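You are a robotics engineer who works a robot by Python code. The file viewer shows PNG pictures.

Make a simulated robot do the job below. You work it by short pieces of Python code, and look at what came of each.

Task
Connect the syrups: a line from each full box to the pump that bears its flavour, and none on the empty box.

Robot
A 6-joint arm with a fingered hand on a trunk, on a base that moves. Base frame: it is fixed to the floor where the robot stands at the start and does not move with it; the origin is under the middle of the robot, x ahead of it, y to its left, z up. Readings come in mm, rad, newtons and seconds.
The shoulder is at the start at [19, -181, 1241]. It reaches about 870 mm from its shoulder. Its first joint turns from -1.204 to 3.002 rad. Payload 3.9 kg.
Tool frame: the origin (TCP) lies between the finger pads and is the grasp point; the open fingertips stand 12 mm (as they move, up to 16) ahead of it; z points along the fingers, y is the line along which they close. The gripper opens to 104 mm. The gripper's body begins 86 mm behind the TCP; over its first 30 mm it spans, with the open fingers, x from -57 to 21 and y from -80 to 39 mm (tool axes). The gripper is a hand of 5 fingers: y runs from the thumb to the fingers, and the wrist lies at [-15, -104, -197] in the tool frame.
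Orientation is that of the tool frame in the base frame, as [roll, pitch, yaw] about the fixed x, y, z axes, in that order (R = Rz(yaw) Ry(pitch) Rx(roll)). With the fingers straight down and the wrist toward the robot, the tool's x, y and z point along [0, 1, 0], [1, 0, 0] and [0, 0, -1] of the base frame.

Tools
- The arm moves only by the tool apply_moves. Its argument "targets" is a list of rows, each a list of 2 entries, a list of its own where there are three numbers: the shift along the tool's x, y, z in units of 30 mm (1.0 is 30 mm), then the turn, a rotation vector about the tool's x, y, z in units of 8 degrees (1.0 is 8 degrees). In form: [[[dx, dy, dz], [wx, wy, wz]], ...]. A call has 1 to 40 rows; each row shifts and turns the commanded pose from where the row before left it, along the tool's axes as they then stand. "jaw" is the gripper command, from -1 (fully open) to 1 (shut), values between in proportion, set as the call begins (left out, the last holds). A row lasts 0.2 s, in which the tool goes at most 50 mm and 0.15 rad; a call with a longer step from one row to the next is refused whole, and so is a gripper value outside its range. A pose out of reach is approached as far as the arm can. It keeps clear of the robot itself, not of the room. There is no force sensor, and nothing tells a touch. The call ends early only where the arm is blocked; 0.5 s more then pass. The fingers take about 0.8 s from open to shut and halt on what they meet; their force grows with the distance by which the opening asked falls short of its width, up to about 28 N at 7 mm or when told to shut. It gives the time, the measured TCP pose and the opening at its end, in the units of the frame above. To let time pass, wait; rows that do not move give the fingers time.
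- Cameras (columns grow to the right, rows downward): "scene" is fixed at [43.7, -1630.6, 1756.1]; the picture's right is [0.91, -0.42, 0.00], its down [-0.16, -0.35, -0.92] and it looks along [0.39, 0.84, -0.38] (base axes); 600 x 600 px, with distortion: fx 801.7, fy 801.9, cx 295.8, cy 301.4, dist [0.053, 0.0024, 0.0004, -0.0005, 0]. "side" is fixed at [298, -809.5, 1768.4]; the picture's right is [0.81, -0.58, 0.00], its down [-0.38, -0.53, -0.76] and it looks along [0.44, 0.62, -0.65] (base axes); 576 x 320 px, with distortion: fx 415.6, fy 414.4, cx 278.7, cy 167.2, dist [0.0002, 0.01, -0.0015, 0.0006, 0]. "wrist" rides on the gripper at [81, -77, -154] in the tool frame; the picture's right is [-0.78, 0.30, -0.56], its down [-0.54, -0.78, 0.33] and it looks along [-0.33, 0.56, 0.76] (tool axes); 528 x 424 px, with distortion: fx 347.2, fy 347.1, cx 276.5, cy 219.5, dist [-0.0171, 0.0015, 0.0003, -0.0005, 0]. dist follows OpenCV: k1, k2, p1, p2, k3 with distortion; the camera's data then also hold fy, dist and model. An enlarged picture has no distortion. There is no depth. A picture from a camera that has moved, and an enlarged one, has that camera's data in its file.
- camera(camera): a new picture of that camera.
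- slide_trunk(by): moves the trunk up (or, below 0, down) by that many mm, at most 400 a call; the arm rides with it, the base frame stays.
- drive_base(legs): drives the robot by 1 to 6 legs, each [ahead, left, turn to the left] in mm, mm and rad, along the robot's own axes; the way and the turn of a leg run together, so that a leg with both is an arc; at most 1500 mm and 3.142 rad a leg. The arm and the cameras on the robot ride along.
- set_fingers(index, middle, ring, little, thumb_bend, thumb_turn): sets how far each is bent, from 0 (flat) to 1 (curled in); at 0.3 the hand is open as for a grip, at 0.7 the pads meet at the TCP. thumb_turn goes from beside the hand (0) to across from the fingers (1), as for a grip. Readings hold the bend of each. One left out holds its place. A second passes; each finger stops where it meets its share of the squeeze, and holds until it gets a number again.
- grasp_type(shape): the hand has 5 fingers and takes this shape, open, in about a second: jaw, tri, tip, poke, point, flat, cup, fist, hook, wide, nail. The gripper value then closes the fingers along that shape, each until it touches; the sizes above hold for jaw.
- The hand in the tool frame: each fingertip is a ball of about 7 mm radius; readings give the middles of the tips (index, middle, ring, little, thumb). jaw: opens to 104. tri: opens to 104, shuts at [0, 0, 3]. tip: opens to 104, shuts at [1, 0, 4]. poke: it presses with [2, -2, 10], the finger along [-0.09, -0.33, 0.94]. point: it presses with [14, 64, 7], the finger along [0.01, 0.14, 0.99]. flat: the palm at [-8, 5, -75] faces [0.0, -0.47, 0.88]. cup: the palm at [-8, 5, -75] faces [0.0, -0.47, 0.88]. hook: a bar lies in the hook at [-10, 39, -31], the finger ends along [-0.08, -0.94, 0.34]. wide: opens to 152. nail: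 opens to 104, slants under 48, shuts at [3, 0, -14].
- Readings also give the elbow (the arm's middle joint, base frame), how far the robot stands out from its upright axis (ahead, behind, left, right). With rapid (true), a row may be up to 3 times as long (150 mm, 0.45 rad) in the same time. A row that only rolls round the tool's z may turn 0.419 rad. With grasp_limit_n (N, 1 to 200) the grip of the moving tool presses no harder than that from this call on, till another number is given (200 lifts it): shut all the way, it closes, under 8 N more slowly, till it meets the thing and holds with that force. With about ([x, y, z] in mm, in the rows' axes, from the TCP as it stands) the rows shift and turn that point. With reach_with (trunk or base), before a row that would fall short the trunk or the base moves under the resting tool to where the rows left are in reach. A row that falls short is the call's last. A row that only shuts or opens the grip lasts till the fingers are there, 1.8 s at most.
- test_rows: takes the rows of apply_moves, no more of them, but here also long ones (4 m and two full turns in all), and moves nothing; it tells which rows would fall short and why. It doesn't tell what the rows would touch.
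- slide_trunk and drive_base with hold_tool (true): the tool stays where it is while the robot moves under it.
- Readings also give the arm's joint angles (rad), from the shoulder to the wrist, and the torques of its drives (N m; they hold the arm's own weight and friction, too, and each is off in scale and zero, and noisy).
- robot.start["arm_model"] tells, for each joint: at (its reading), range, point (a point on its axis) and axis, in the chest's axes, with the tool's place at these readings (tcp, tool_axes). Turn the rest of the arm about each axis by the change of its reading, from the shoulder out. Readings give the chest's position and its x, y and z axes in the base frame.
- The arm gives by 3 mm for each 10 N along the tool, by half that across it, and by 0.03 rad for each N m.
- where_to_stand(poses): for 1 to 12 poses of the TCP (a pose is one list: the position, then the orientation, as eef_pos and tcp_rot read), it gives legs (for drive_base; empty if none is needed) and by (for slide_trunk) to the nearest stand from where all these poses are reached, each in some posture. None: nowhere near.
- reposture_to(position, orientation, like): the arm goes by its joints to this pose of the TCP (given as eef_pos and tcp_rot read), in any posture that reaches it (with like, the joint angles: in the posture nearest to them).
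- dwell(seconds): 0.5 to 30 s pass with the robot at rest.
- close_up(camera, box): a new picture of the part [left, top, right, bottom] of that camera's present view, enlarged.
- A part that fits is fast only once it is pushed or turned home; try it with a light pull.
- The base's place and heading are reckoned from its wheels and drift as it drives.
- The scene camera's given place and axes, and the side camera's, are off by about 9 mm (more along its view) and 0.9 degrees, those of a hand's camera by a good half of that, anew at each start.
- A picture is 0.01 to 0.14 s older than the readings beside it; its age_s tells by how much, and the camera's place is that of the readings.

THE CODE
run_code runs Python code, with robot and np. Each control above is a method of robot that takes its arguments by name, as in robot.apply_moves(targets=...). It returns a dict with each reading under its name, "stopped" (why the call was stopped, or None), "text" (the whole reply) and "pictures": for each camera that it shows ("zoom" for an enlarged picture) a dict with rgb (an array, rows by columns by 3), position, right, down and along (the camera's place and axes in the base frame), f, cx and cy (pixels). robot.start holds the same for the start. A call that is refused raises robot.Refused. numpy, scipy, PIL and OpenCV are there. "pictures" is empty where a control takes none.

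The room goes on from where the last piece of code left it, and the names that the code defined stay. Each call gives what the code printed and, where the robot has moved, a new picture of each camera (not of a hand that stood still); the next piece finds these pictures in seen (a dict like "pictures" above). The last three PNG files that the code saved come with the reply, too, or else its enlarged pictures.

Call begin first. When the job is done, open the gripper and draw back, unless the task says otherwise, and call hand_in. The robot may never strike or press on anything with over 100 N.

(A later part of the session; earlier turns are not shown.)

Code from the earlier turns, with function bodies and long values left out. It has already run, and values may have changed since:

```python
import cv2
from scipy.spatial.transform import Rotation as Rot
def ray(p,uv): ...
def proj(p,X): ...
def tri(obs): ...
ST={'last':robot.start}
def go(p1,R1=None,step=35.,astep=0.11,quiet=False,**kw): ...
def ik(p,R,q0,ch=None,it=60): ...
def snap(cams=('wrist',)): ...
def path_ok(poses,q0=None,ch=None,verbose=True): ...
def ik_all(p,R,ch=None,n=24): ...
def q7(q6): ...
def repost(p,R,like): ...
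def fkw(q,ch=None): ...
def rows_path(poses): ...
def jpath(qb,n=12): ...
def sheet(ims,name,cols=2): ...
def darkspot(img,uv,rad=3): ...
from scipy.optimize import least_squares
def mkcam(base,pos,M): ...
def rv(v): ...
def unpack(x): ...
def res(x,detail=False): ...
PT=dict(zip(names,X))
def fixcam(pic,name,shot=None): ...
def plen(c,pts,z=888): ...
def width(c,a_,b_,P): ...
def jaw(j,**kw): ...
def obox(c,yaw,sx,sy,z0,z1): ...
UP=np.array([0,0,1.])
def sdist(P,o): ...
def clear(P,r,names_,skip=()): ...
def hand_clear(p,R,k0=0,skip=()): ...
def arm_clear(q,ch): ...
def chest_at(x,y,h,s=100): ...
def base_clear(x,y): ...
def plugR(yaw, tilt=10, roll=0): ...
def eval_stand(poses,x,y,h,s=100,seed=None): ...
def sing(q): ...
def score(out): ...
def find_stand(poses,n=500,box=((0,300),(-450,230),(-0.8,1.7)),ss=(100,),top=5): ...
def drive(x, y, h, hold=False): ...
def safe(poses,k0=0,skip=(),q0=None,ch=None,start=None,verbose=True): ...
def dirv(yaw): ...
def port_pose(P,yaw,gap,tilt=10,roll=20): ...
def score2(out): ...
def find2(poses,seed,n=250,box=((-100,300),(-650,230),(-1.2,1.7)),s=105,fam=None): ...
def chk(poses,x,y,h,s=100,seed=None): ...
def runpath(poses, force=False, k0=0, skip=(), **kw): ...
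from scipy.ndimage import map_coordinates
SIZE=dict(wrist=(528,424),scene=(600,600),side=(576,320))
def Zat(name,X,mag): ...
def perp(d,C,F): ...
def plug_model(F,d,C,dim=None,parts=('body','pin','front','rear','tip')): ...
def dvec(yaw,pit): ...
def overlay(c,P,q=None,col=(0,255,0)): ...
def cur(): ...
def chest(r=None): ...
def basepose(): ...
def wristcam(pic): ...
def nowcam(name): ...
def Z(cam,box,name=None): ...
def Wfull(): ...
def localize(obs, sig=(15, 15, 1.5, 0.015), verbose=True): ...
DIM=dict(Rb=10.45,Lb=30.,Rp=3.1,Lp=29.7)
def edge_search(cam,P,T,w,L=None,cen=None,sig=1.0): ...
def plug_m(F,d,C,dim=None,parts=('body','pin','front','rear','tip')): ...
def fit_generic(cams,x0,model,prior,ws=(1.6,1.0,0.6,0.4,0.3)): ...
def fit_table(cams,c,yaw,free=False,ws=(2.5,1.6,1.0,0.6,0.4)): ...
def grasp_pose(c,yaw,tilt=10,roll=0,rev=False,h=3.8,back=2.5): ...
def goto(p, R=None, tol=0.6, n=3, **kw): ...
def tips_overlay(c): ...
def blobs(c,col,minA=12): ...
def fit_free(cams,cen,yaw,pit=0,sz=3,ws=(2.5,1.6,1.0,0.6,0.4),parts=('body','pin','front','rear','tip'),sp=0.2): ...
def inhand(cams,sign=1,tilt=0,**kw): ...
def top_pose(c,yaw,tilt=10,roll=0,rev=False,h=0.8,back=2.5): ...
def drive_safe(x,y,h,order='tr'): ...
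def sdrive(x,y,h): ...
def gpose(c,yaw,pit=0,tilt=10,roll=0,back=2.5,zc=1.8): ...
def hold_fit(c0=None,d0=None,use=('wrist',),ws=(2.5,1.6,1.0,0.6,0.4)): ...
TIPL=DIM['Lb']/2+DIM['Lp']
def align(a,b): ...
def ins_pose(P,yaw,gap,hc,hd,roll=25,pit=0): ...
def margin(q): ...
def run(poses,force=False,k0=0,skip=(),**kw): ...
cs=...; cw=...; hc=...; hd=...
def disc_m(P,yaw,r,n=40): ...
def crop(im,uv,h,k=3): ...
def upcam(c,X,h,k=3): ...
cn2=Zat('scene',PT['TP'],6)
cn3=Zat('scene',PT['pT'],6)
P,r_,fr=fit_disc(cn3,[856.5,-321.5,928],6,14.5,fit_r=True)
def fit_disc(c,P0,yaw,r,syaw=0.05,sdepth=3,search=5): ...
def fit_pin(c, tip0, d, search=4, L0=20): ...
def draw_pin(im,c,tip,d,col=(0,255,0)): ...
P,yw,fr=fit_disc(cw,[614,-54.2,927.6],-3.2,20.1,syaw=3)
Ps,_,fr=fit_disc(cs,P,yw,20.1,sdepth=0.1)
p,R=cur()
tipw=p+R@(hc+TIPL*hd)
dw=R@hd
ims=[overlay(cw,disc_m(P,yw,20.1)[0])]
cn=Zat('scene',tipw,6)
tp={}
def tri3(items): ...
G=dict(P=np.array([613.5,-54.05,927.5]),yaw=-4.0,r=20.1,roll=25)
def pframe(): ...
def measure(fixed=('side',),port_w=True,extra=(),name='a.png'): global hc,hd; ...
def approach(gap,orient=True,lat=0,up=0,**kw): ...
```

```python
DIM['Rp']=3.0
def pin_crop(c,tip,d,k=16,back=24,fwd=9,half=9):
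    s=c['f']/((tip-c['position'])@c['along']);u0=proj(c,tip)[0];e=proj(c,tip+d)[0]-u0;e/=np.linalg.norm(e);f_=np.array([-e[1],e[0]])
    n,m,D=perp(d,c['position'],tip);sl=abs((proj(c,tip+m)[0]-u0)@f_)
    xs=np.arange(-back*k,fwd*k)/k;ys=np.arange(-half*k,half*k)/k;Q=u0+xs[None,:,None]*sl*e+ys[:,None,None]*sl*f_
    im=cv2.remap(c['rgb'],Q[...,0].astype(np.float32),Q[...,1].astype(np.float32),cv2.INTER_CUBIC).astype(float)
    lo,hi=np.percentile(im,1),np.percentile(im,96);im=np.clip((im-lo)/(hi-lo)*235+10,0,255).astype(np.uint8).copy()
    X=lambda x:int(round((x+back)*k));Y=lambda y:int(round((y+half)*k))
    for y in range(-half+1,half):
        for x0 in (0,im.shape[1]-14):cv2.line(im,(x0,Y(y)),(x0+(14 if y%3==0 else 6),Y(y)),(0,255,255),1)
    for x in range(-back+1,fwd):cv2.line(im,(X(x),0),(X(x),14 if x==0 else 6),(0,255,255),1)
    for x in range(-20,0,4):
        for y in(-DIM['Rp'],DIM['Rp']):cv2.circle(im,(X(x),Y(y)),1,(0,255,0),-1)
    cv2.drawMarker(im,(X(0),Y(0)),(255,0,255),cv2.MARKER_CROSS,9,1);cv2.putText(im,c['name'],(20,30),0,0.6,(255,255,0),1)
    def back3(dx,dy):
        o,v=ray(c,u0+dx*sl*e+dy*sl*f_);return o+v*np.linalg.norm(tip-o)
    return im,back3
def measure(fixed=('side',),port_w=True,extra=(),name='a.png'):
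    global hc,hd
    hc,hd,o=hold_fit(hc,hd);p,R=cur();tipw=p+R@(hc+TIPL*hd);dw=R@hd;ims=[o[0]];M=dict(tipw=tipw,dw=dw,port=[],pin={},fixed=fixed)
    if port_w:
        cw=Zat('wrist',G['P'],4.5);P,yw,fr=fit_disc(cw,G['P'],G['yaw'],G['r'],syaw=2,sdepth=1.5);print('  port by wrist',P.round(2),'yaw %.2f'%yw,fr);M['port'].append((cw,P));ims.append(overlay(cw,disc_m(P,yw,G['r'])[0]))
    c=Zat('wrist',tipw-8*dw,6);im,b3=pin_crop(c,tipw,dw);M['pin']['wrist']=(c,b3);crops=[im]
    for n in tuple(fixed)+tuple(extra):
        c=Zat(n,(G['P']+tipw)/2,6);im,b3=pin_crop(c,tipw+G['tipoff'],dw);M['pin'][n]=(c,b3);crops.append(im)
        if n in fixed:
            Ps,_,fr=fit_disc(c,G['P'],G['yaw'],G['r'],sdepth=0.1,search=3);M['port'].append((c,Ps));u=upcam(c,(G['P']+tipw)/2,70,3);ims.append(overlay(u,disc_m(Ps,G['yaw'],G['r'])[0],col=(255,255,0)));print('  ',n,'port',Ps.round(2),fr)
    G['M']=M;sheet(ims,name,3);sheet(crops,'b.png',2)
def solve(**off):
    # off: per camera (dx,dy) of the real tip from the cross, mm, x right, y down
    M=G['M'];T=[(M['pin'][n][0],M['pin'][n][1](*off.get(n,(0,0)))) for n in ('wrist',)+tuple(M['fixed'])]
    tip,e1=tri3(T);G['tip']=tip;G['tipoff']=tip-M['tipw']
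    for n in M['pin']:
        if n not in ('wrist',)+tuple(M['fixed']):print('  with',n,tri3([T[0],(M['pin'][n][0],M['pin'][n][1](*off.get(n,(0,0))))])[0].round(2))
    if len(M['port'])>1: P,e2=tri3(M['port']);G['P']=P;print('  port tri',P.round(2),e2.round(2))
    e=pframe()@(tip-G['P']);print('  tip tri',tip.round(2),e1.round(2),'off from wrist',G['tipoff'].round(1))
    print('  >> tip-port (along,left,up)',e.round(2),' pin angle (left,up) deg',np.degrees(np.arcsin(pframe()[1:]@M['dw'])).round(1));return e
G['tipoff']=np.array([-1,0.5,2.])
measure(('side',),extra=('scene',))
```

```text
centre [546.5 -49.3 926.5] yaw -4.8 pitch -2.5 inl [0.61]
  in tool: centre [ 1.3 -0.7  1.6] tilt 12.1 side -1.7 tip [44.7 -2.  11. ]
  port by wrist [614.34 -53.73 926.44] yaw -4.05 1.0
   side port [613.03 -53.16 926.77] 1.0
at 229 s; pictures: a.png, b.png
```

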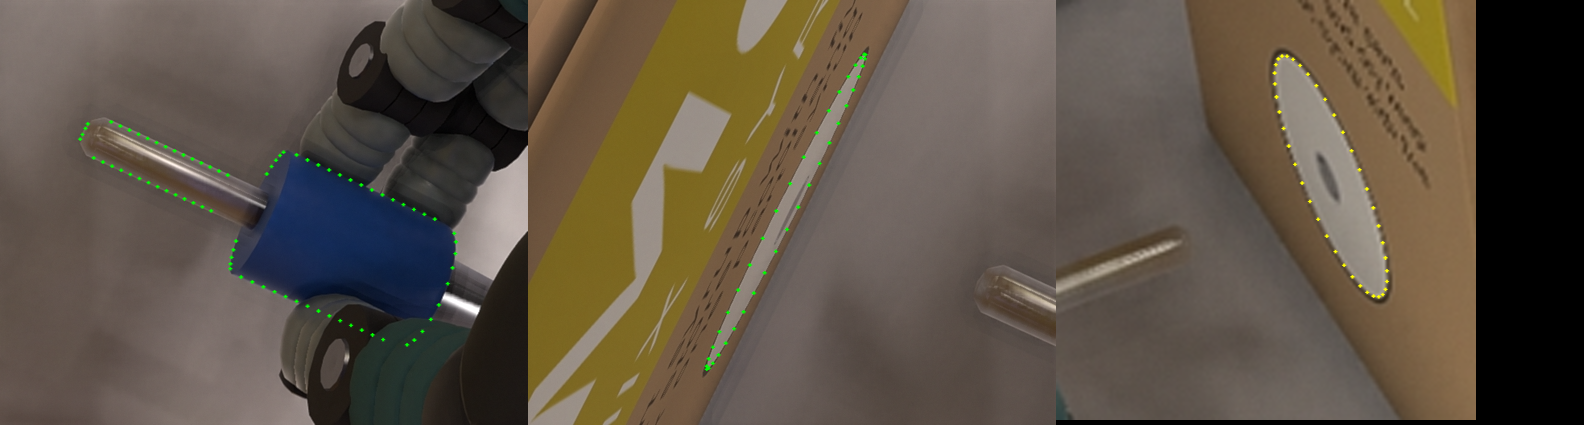

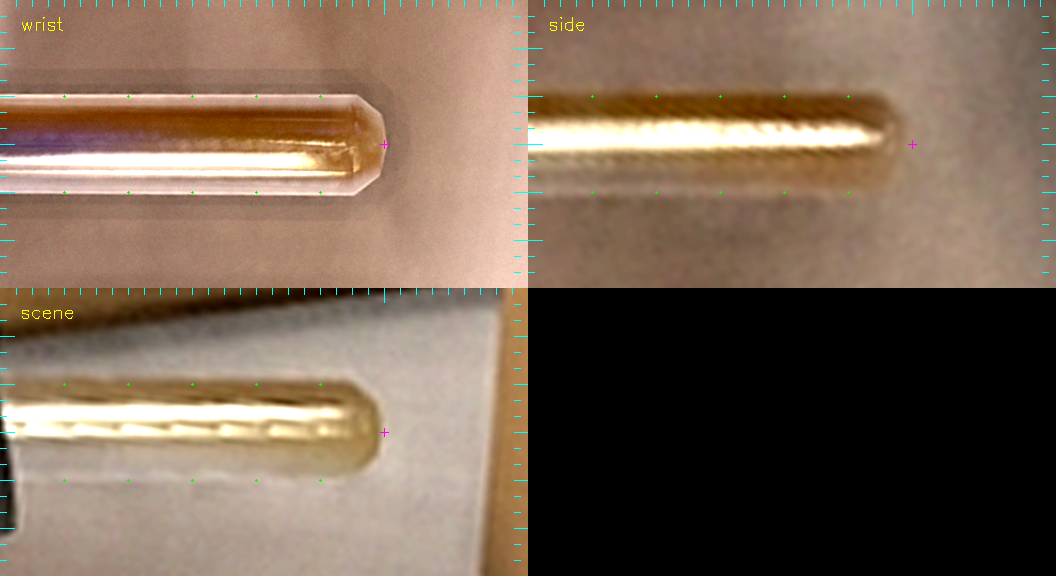

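```python
DIM['Rp']=3.1
solve(side=(-0.4,0.1),scene=(-0.2,-0.2))
approach(20,step=3)
measure(('side',),port_w=False,extra=('scene',))
```

```text
with scene [590.21 -52.79 926.75]
  port tri [613.65 -53.51 926.91] [0.71 0.71]
  tip tri [590.14 -52.7  926.24] [0.81 0.81] off from wrist [-0.6  0.3  1.7]
  >> tip-port (along,left,up) [-23.51  -0.83  -0.67]  pin angle (left,up) deg [-0.8 -2.5]
goto 1 at [548.8 -50.8 927.1] err [ 0.4 -0.5  0.9] [ 0.1  0.1 -0.1] w 13.1 None
  predicted tip-port [-19.58  -0.49   0.82]
centre [550.2 -49.7 925.4] yaw -4.1 pitch 0.9 inl [0.88]
  in tool: centre [ 1.  -0.4  2.2] tilt 11.2 side -2.0 tip [44.5 -2.  10.8]
   side port [613.03 -53.2  926.79] 1.0
at 230 s; pictures: scene, wrist, side, a.png, b.png
```

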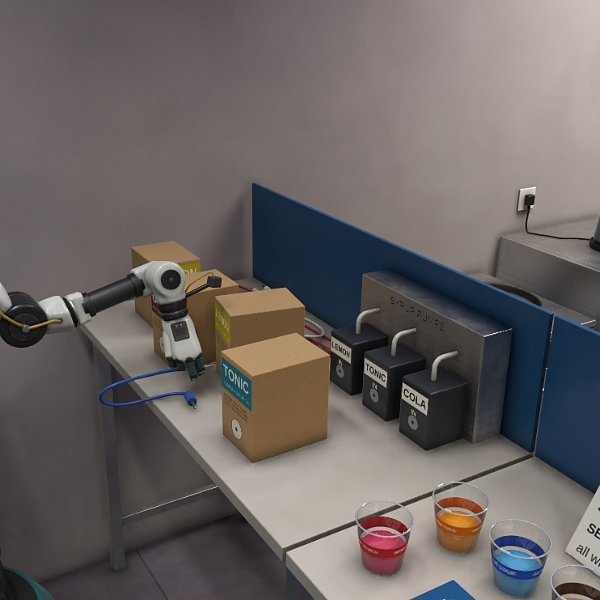

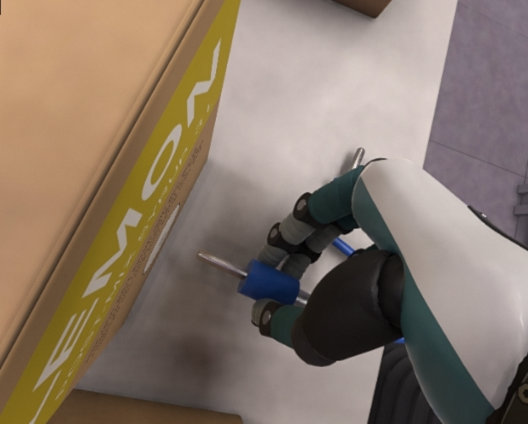

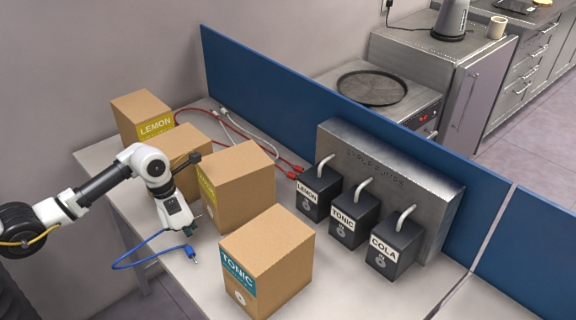

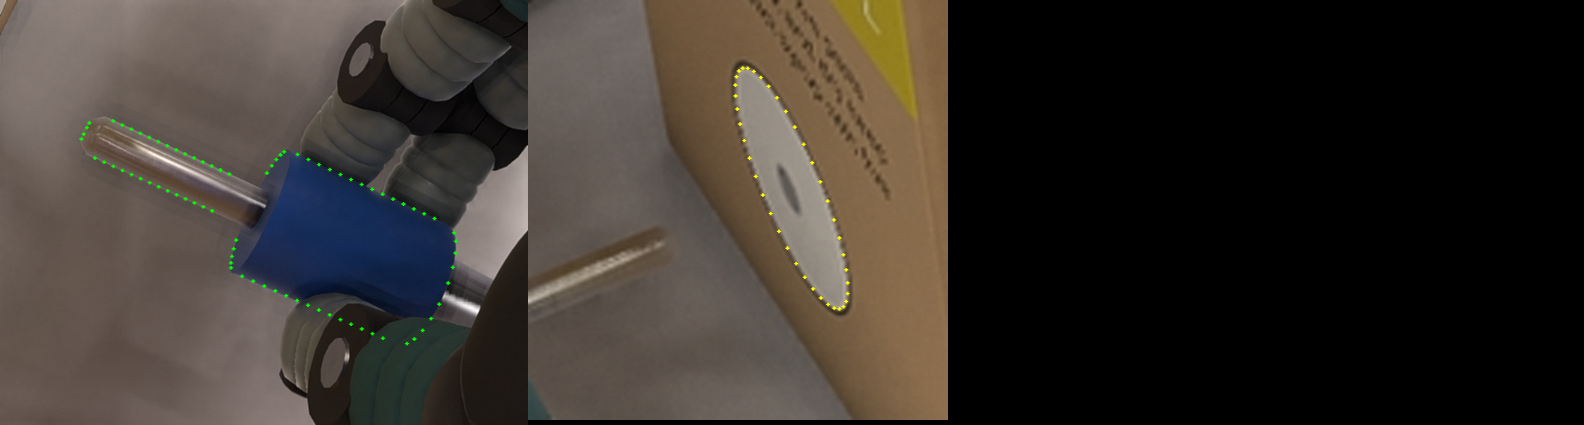

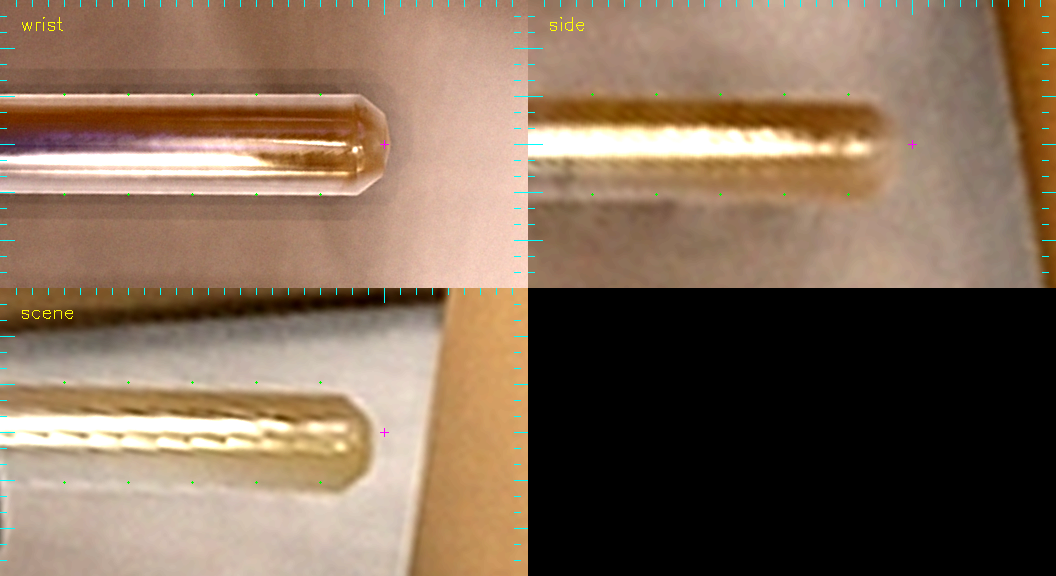

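```python
solve(wrist=(0.2,0),side=(-1.0,0.5),scene=(-0.7,0.7))
approach(3,orient=False,step=4)
measure(('side',),port_w=False,extra=('scene',))
```

```text
with scene [594.09 -52.71 926.91]
  tip tri [593.99 -52.62 926.69] [0.87 0.87] off from wrist [-0.6  0.3  0.6]
  >> tip-port (along,left,up) [-19.67  -0.49  -0.21]  pin angle (left,up) deg [-0.1  0.9]
goto 1 at [565.4 -52.3 927.2] err [-0.1 -0.8 -0.1] [0. 0. 0.] w 13.1 None
  predicted tip-port [-3.   -0.83 -0.11]
centre [567.2 -51.3 926.6] yaw -4.2 pitch -1.0 inl [0.85]
  in tool: centre [ 1.5 -0.9  1.3] tilt 12.9 side -1.2 tip [44.8 -1.8 11.2]
   side port [613.02 -53.23 926.76] 0.9666666666666667
at 231 s; pictures: scene, wrist, side, a.png, b.png
```

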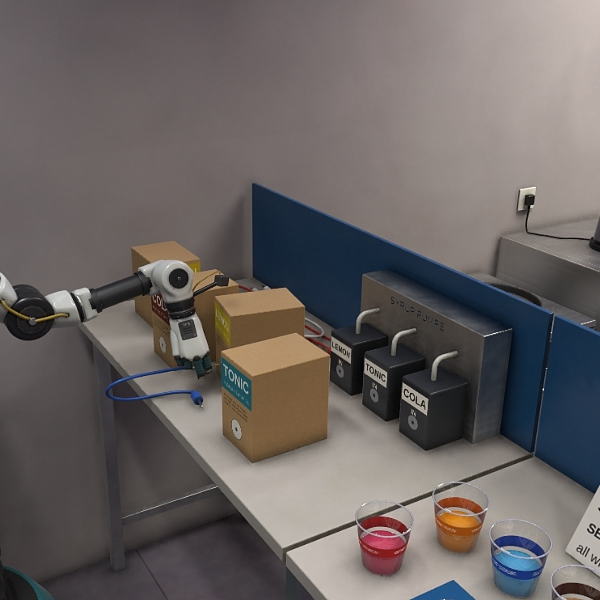

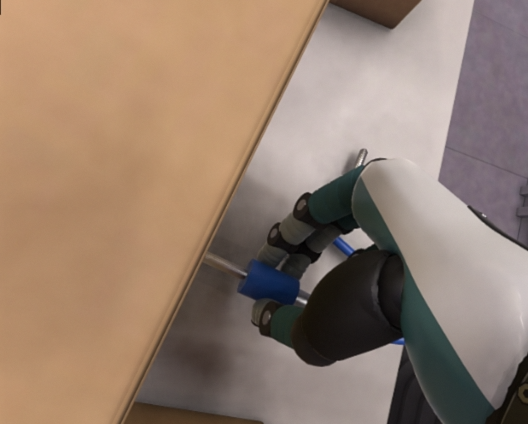

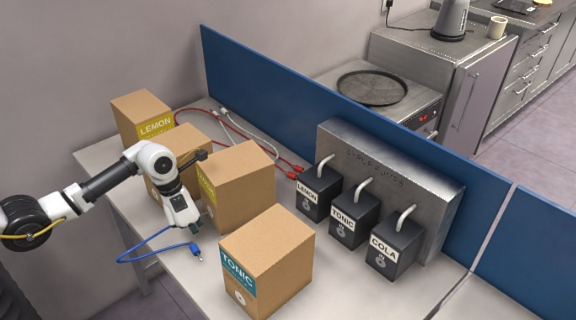

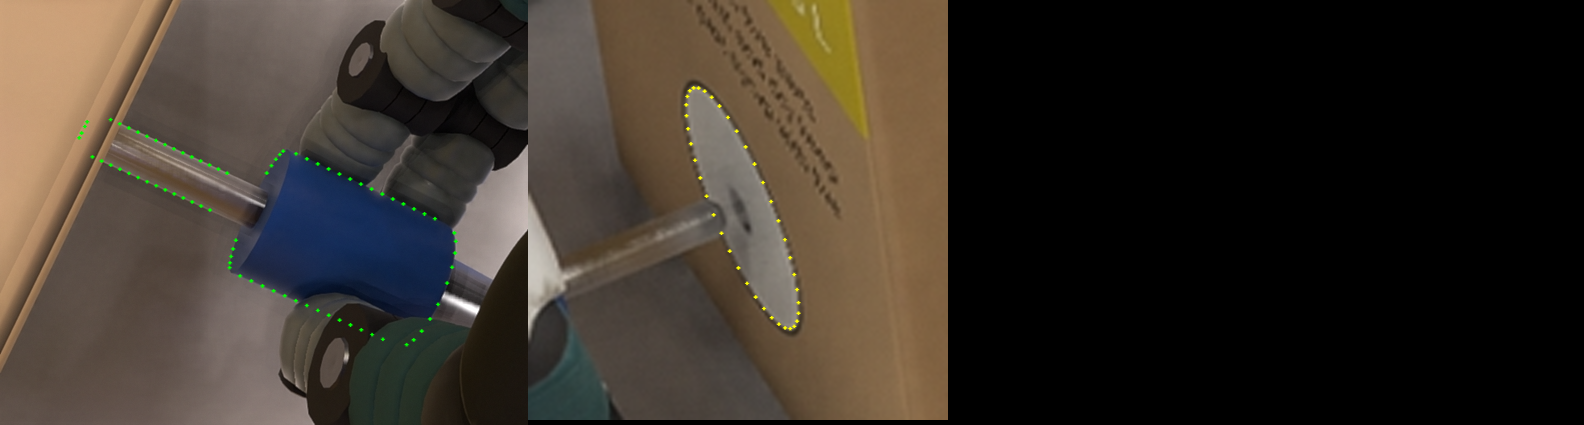

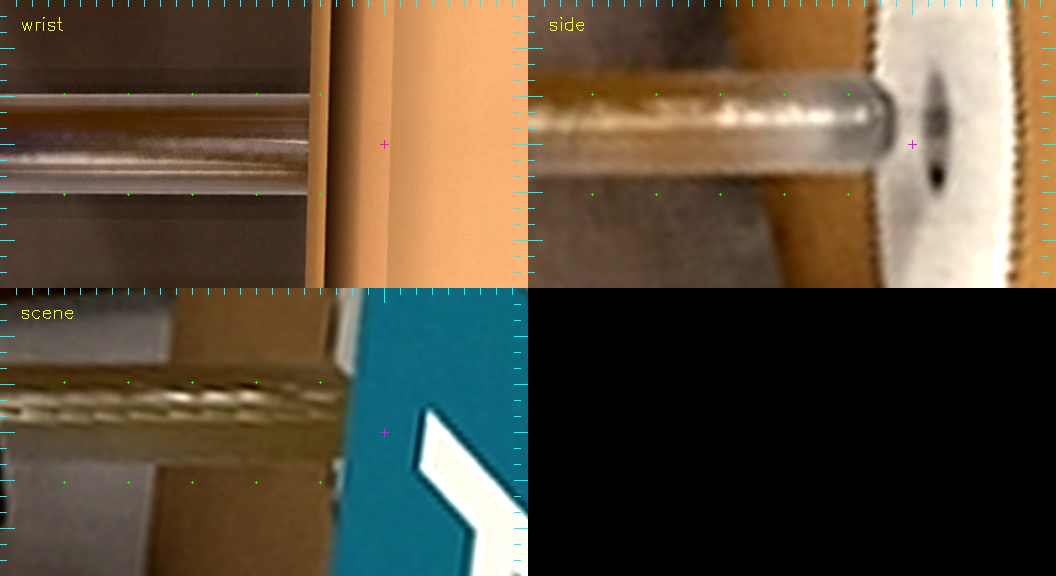

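```python
e=solve(side=(-1.1,-1.4),scene=(-0.8,-1.1))
def push(d,lat=0,up=0,step=2.0):
    p,R=cur();t0=np.array(ST['last']['joint torques']);v=d*dirv(G['yaw'])+lat*dirv(G['yaw']+90)+up*UP
    r=go(p+v,R,step=step,quiet=True);p2,R2=cur()
    print('push',d,'moved',(pframe()@(p2-p)).round(2),'rot',np.degrees(Rot.from_matrix(R2@R.T).as_rotvec()).round(2),'w',r['grip_width'],r['stopped'],'dtau',(np.array(r['joint torques'])-t0).round(2))
    print('   nominal tip-port',(pframe()@(p2+R2@G['tt']-G['P'])).round(2))
def look(name='a.png',cams=('wrist','side','scene')):
    p,R=cur();sheet([Zat(n,p+R@(hc+14*hd),3.6 if n=='wrist' else 6)['rgb'] for n in cams],name,3)
G['tt']=hc+TIPL*hd+cur()[1].T@G['tipoff']
push(9,lat=-0.6*e[1],up=-0.6*e[2]);look()
```

```text
with scene [610.8  -54.27 927.6 ]
  tip tri [610.62 -54.13 928.06] [1.05 1.05] off from wrist [-0.9  0.4  2.2]
  >> tip-port (along,left,up) [-2.99 -0.84  1.15]  pin angle (left,up) deg [-0.2 -1. ]
push 9 moved [ 9.87  0.75 -0.3 ] rot [0. 0. 0.] w 13.0 None dtau [-0.45 -0.04  0.26  0.5  -0.06 -0.17 -0.04]
   nominal tip-port [ 6.89 -0.09  0.85]
at 233 s; pictures: scene, wrist, side, a.png
```

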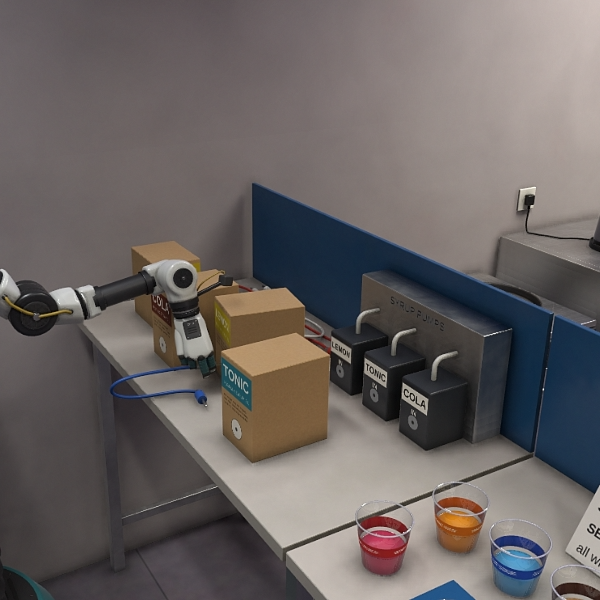

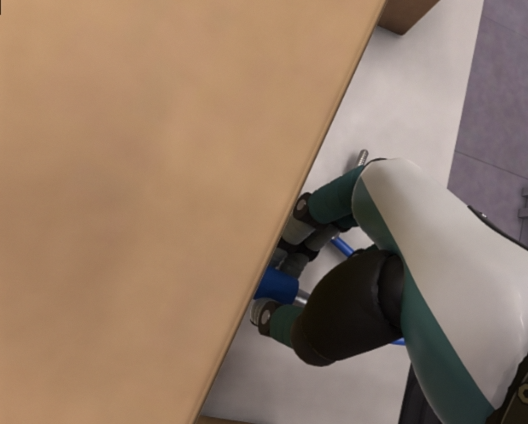

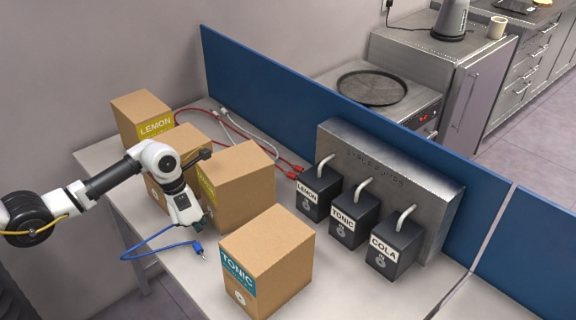

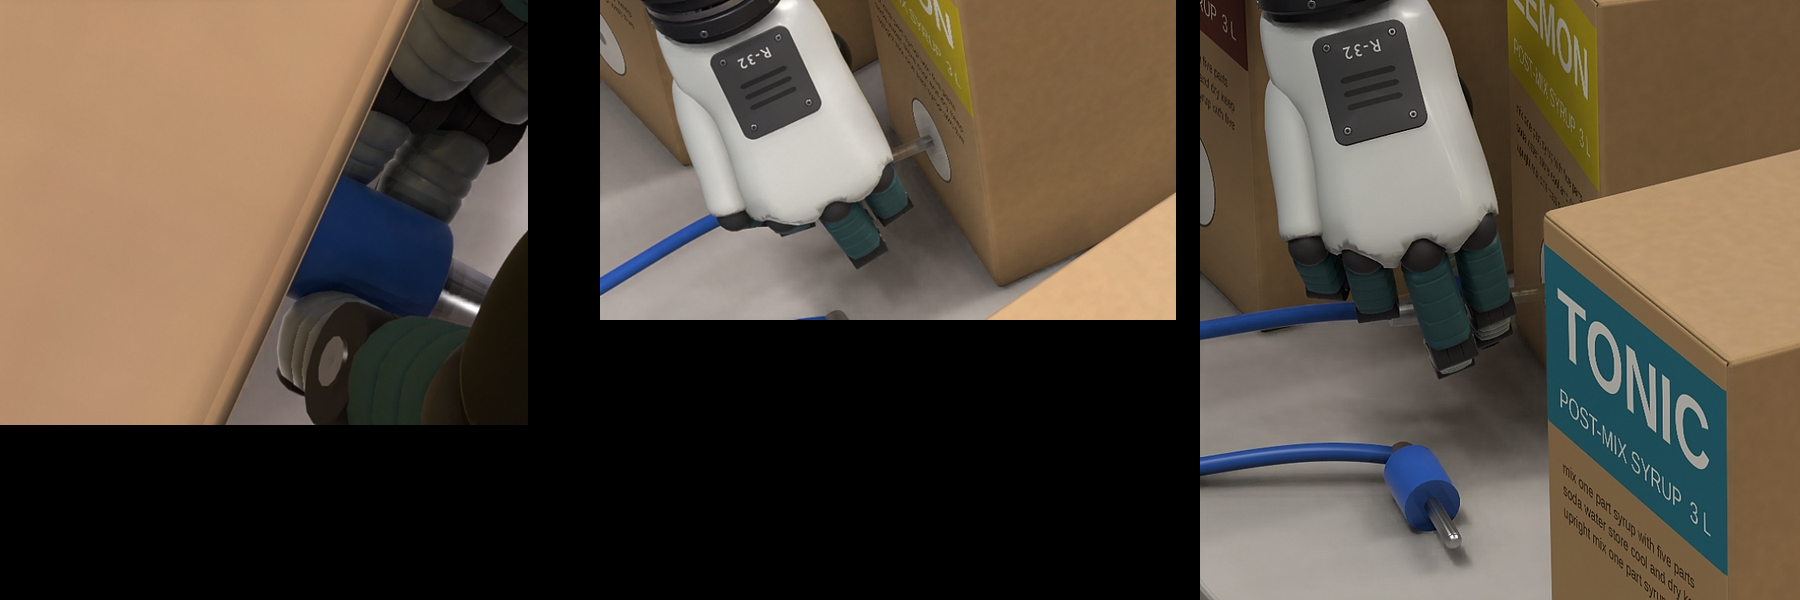

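```python
push(8,up=-0.4);push(6);push(5);look()
```

```text
push 8 moved [ 3.96 -0.6  -1.2 ] rot [-0.03  0.12 -0.07] w 13.0 None dtau [ 3.43 -0.66 -0.11  0.48  0.01  1.19  0.19]
   nominal tip-port [10.85 -0.74 -0.44]
push 6 moved [ 7.45 -0.44 -0.4 ] rot [0.02 0.11 0.06] w 13.1 None dtau [ 0.06  0.4  -0.24 -0.02  0.11  0.16  0.03]
   nominal tip-port [18.3  -1.13 -0.93]
push 5 moved [ 1.94 -0.45  1.2 ] rot [0.13 0.09 0.08] w 13.1 None dtau [ 3.01  0.03  0.18  1.69 -0.16  1.27  0.18]
   nominal tip-port [20.24 -1.53  0.19]
at 236 s; pictures: scene, wrist, side, a.png
```

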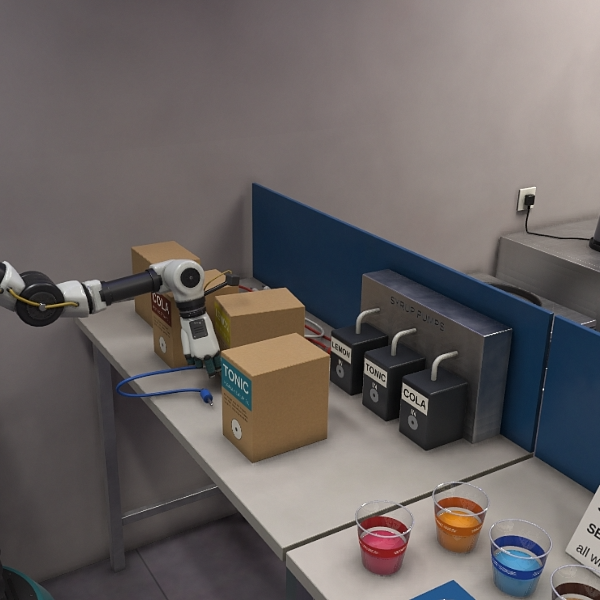

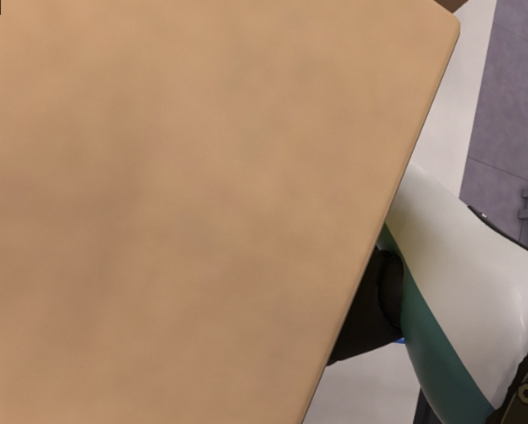

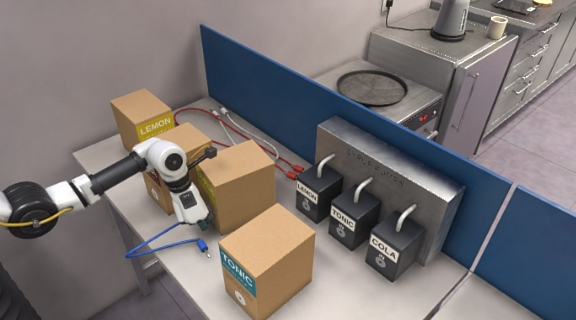

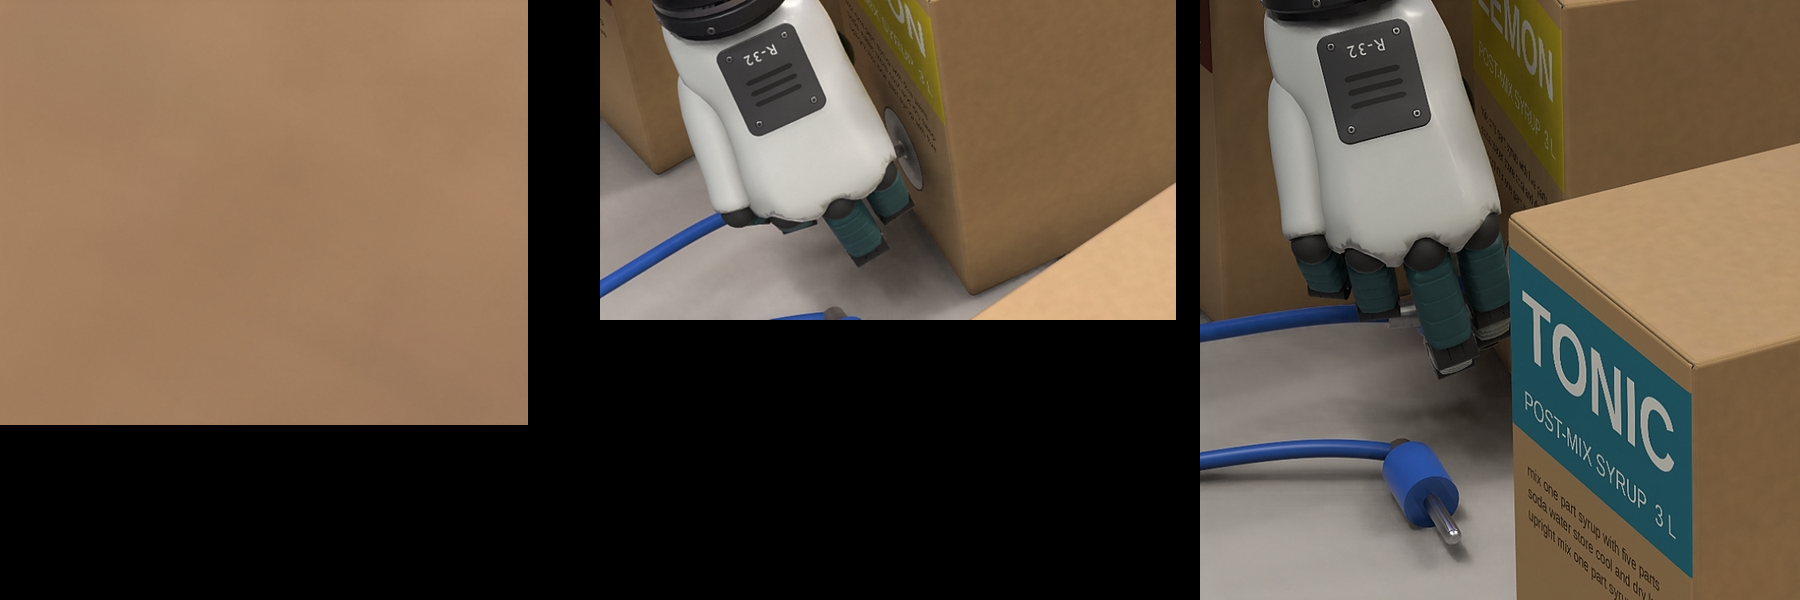

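```python
def boxref(X,cam='scene'):
    u,v=proj(nowcam(cam),X)[0];W_,H=SIZE[cam];box=[u-W_/12,v-H/12,u+W_/12,v+H/12];return dict(box=box,cam=cam,img=Z(cam,box)['rgb'],X=np.array(X))
def boxshift(ref):
    c=Z(ref['cam'],ref['box']);a=cv2.cvtColor(ref['img'],cv2.COLOR_RGB2GRAY).astype(np.float32);b=cv2.cvtColor(c['rgb'],cv2.COLOR_RGB2GRAY).astype(np.float32)
    H,W_=a.shape;t=a[H//2-30:H//2+30,W_//2-30:W_//2+30];m=cv2.matchTemplate(b[H//2-90:H//2+90,W_//2-90:W_//2+90],t,cv2.TM_CCOEFF_NORMED);j,i=np.unravel_index(m.argmax(),m.shape)
    return (np.array([i-60,j-60])*np.linalg.norm(ref['X']-c['position'])/c['f']).round(1),round(float(m.max()),2)
ref=boxref(PT['LtBR'])
c=Zat('side',G['P'],6);print('port now',fit_disc(c,G['P'],G['yaw'],G['r'],sdepth=0.1,search=3))
for k in range(3):
    push(3,lat=0.3);print(boxshift(ref),ST['last']['joint torques'],ST['last']['fingertips'][:2],ST['last']['fingertips'][4])
look(cams=('side','scene'))
```

```text
port now (array([613.043, -53.286, 926.659]), np.float64(-4.001500616900389), 0.8666666666666667)
push 3 moved [ 1.2   1.39 -1.1 ] rot [-0.04  0.07 -0.07] w 13.5 None dtau [ 0.75  0.61  0.12 -0.11 -0.13  0.48  0.13]
   nominal tip-port [21.44 -0.19 -0.96]
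(array([0., 0.]), 1.0) [26.1, 1.94, -0.83, 10.26, -1.22, 3.28, 0.38] [[8.7, 12.5, 4.4], [-9.1, 13.4, 4.0]] [-2.6, -17.0, 2.9]
push 3 moved [ 6.   -1.05  2.2 ] rot [ 0.17 -0.03  0.14] w 13.5 None dtau [-1.03 -0.48 -0.08 -0.35  0.14 -0.77 -0.13]
   nominal tip-port [27.43 -1.12  1.26]
(array([0., 0.]), 1.0) [25.07, 1.46, -0.91, 9.91, -1.08, 2.51, 0.25] [[8.7, 12.5, 4.4], [-9.1, 13.4, 4.0]] [-1.4, -17.1, 2.9]
push 3 moved [ 1.71  1.23 -2.2 ] rot [0. 0. 0.] w 13.5 None dtau [-0.07 -0.13 -0.05 -0.19  0.04  0.   -0.03]
   nominal tip-port [29.14  0.11 -0.94]
(array([0., 0.]), 1.0) [25.0, 1.33, -0.96, 9.72, -1.04, 2.51, 0.22] [[8.7, 12.5, 4.4], [-9.1, 13.4, 4.0]] [-1.4, -17.1, 2.9]
at 239 s; pictures: scene, wrist, side, a.png
```

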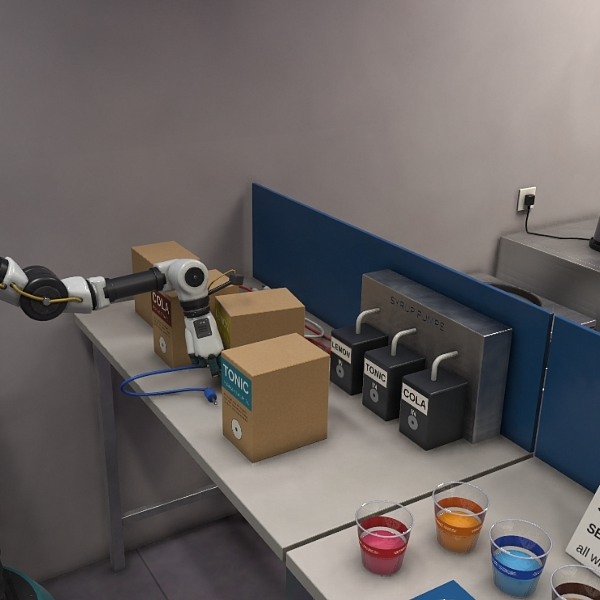

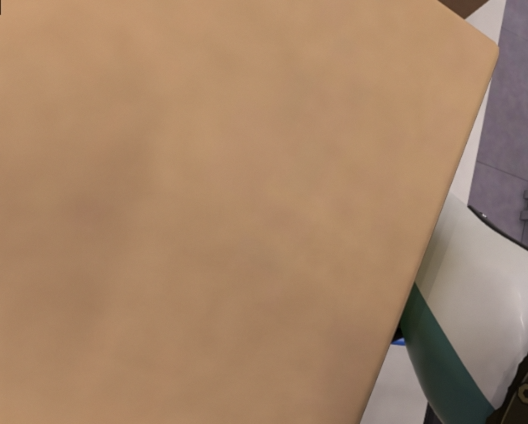

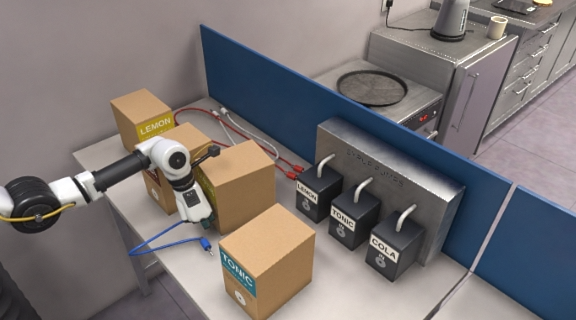

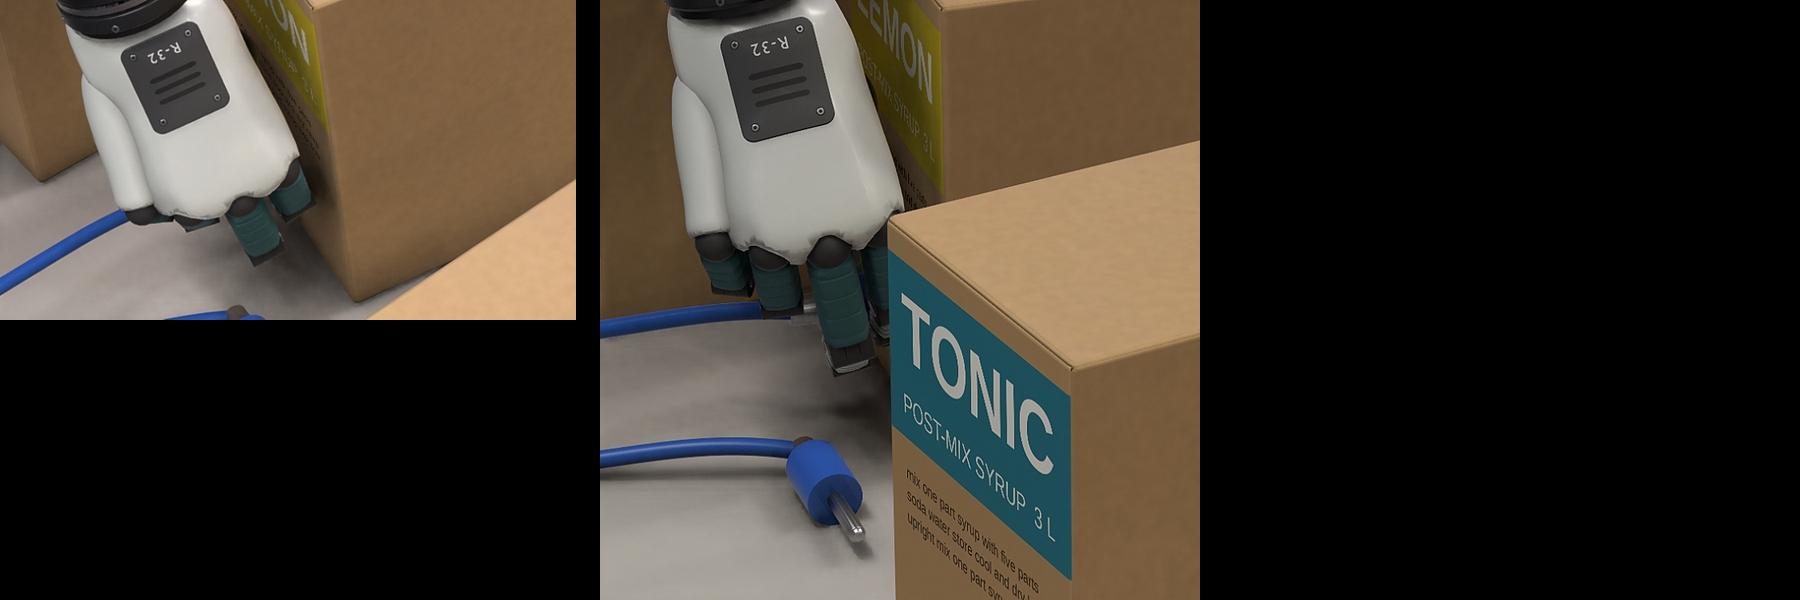

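```python
for k in range(2):
    push(2);print(boxshift(ref),ST['last']['joint torques'],ST['last']['fingertips'][:2],ST['last']['fingertips'][4])
```

```text
push 2 moved [ 1.65 -1.88  0.8 ] rot [0. 0. 0.] w 13.5 None dtau [ 0.19 -0.08 -0.01  0.29  0.    0.18  0.03]
   nominal tip-port [30.79 -1.77 -0.14]
(array([0., 0.]), 1.0) [25.19, 1.25, -0.97, 10.01, -1.04, 2.69, 0.25] [[8.7, 12.5, 4.4], [-9.1, 13.4, 4.0]] [-1.4, -17.1, 2.9]
push 2 moved [ 0.29  0.12 -0.1 ] rot [-0.33  0.06 -0.12] w 13.4 None dtau [ 0.84 -1.04  0.06  0.35 -0.02  0.76  0.14]
   nominal tip-port [31.09 -1.74 -0.28]
(array([0., 0.]), 1.0) [26.03, 0.21, -0.91, 10.36, -1.06, 3.45, 0.39] [[8.7, 12.5, 4.4], [-9.1, 13.4, 4.0]] [-1.4, -17.1, 2.9]
at 240 s; pictures: scene, wrist, side, 337_zoom.png, 339_zoom.png
```

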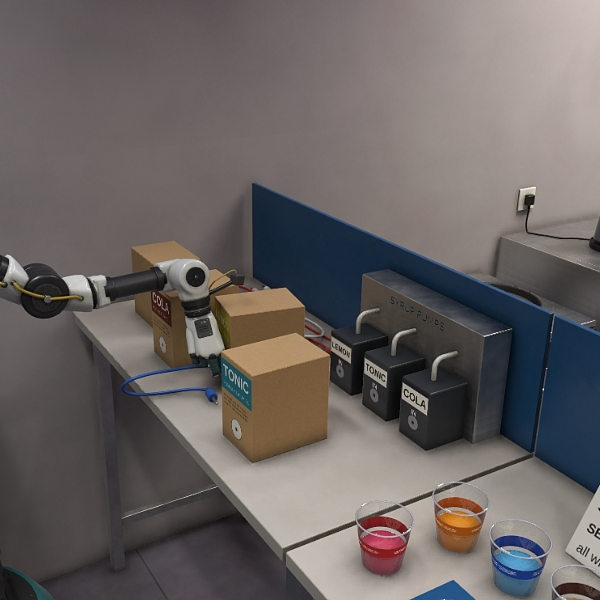

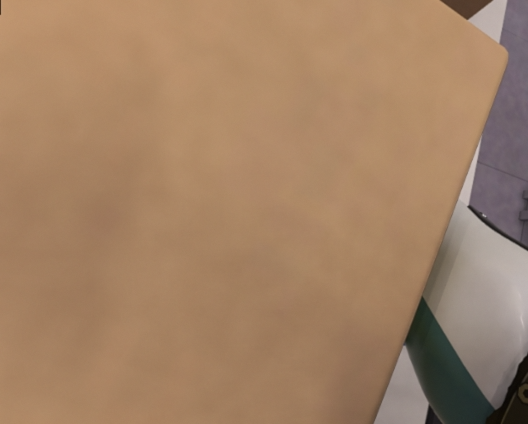

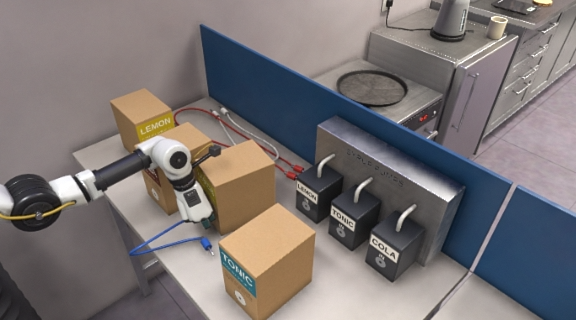

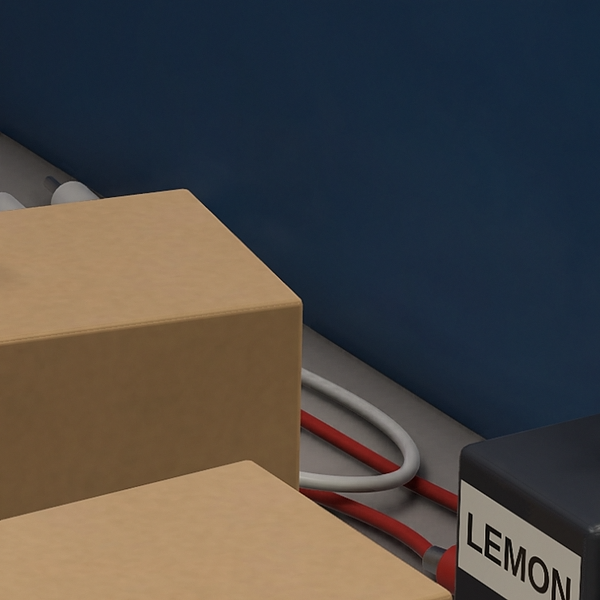

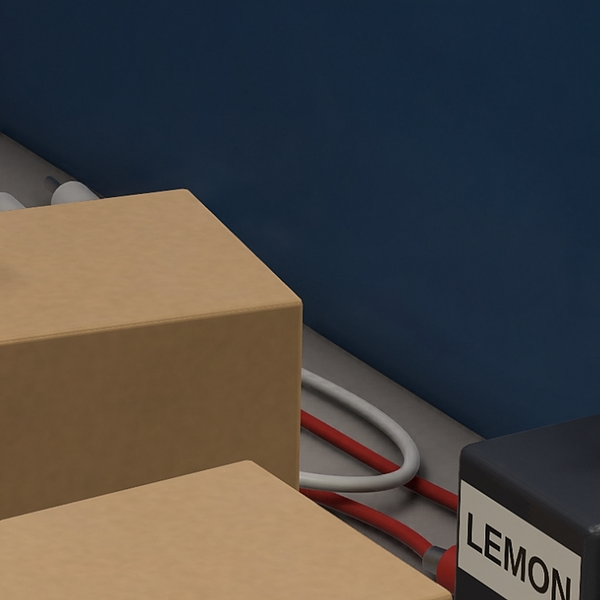

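```python
for k in range(4):
    push(-2.2);print(ST['last']['joint torques'])
    if ST['last']['joint torques'][5]<0.8:break
jaw(0.15)
p,R=cur();goto(p-12*dirv(G['yaw'])+R@[0,0,-25],R,step=8,n=1)
p,R=cur();goto(p-50*dirv(G['yaw'])+[0,0,30],R,step=15,n=1)
sheet([Zat('wrist',G['P']-[15,0,0],4)['rgb'],Zat('side',G['P']-[15,0,0],6)['rgb'],Zat('scene',G['P']-[15,0,0],6)['rgb']],'a.png',3)
```

```text
push -2.2 moved [-0.41  0.07  0.2 ] rot [ 0.17 -0.03  0.09] w 13.3 None dtau [-0.99  0.69 -0.07 -0.12  0.   -0.68 -0.15]
   nominal tip-port [30.68 -1.6  -0.06]
[25.04, 0.9, -0.98, 10.24, -1.06, 2.77, 0.24]
push -2.2 moved [0.11 1.21 0.2 ] rot [ 0.08 -0.19 -0.04] w 13.1 None dtau [-1.41  0.1   0.07 -0.91  0.12 -0.87 -0.13]
   nominal tip-port [30.79 -0.42  0.29]
[23.63, 1.0, -0.91, 9.33, -0.94, 1.9, 0.11]
push -2.2 moved [-0.52  0.26  0.2 ] rot [-0.33 -0.23  0.06] w 13.0 None dtau [-1.58 -1.28 -0.11 -0.41  0.07 -0.74 -0.07]
   nominal tip-port [30.26 -0.1   0.68]
[22.05, -0.28, -1.02, 8.92, -0.87, 1.16, 0.04]
push -2.2 moved [ 0.23 -0.38 -0.6 ] rot [ 0.23  0.01 -0.07] w 13.1 None dtau [-0.81 -0.15  0.03 -0.13  0.02 -0.57 -0.06]
   nominal tip-port [30.49 -0.55  0.06]
[21.24, -0.43, -0.99, 8.79, -0.85, 0.59, -0.02]
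jaw 0.15 w 44.0 [0.53, 0.53, 0.96, 0.96, 0.52, 1.0] [[9.0, 28.7, 3.5], [-9.0, 28.8, 3.8], [-25.1, -6.3, -55.7], [-35.7, -8.3, -61.6], [0.4, -30.1, 2.9]]
goto 1 at [580.5 -62.5 946.7] err [ 0.9 -0.2 -1.1] [-0.1 -0.1 -0.1] w 44.0 None
goto 1 at [530.4 -58.1 979.6] err [-0.2  0.9  2.9] [-0.  -0.1 -0. ] w 43.9 None
at 247 s; pictures: scene, wrist, side, a.png
```

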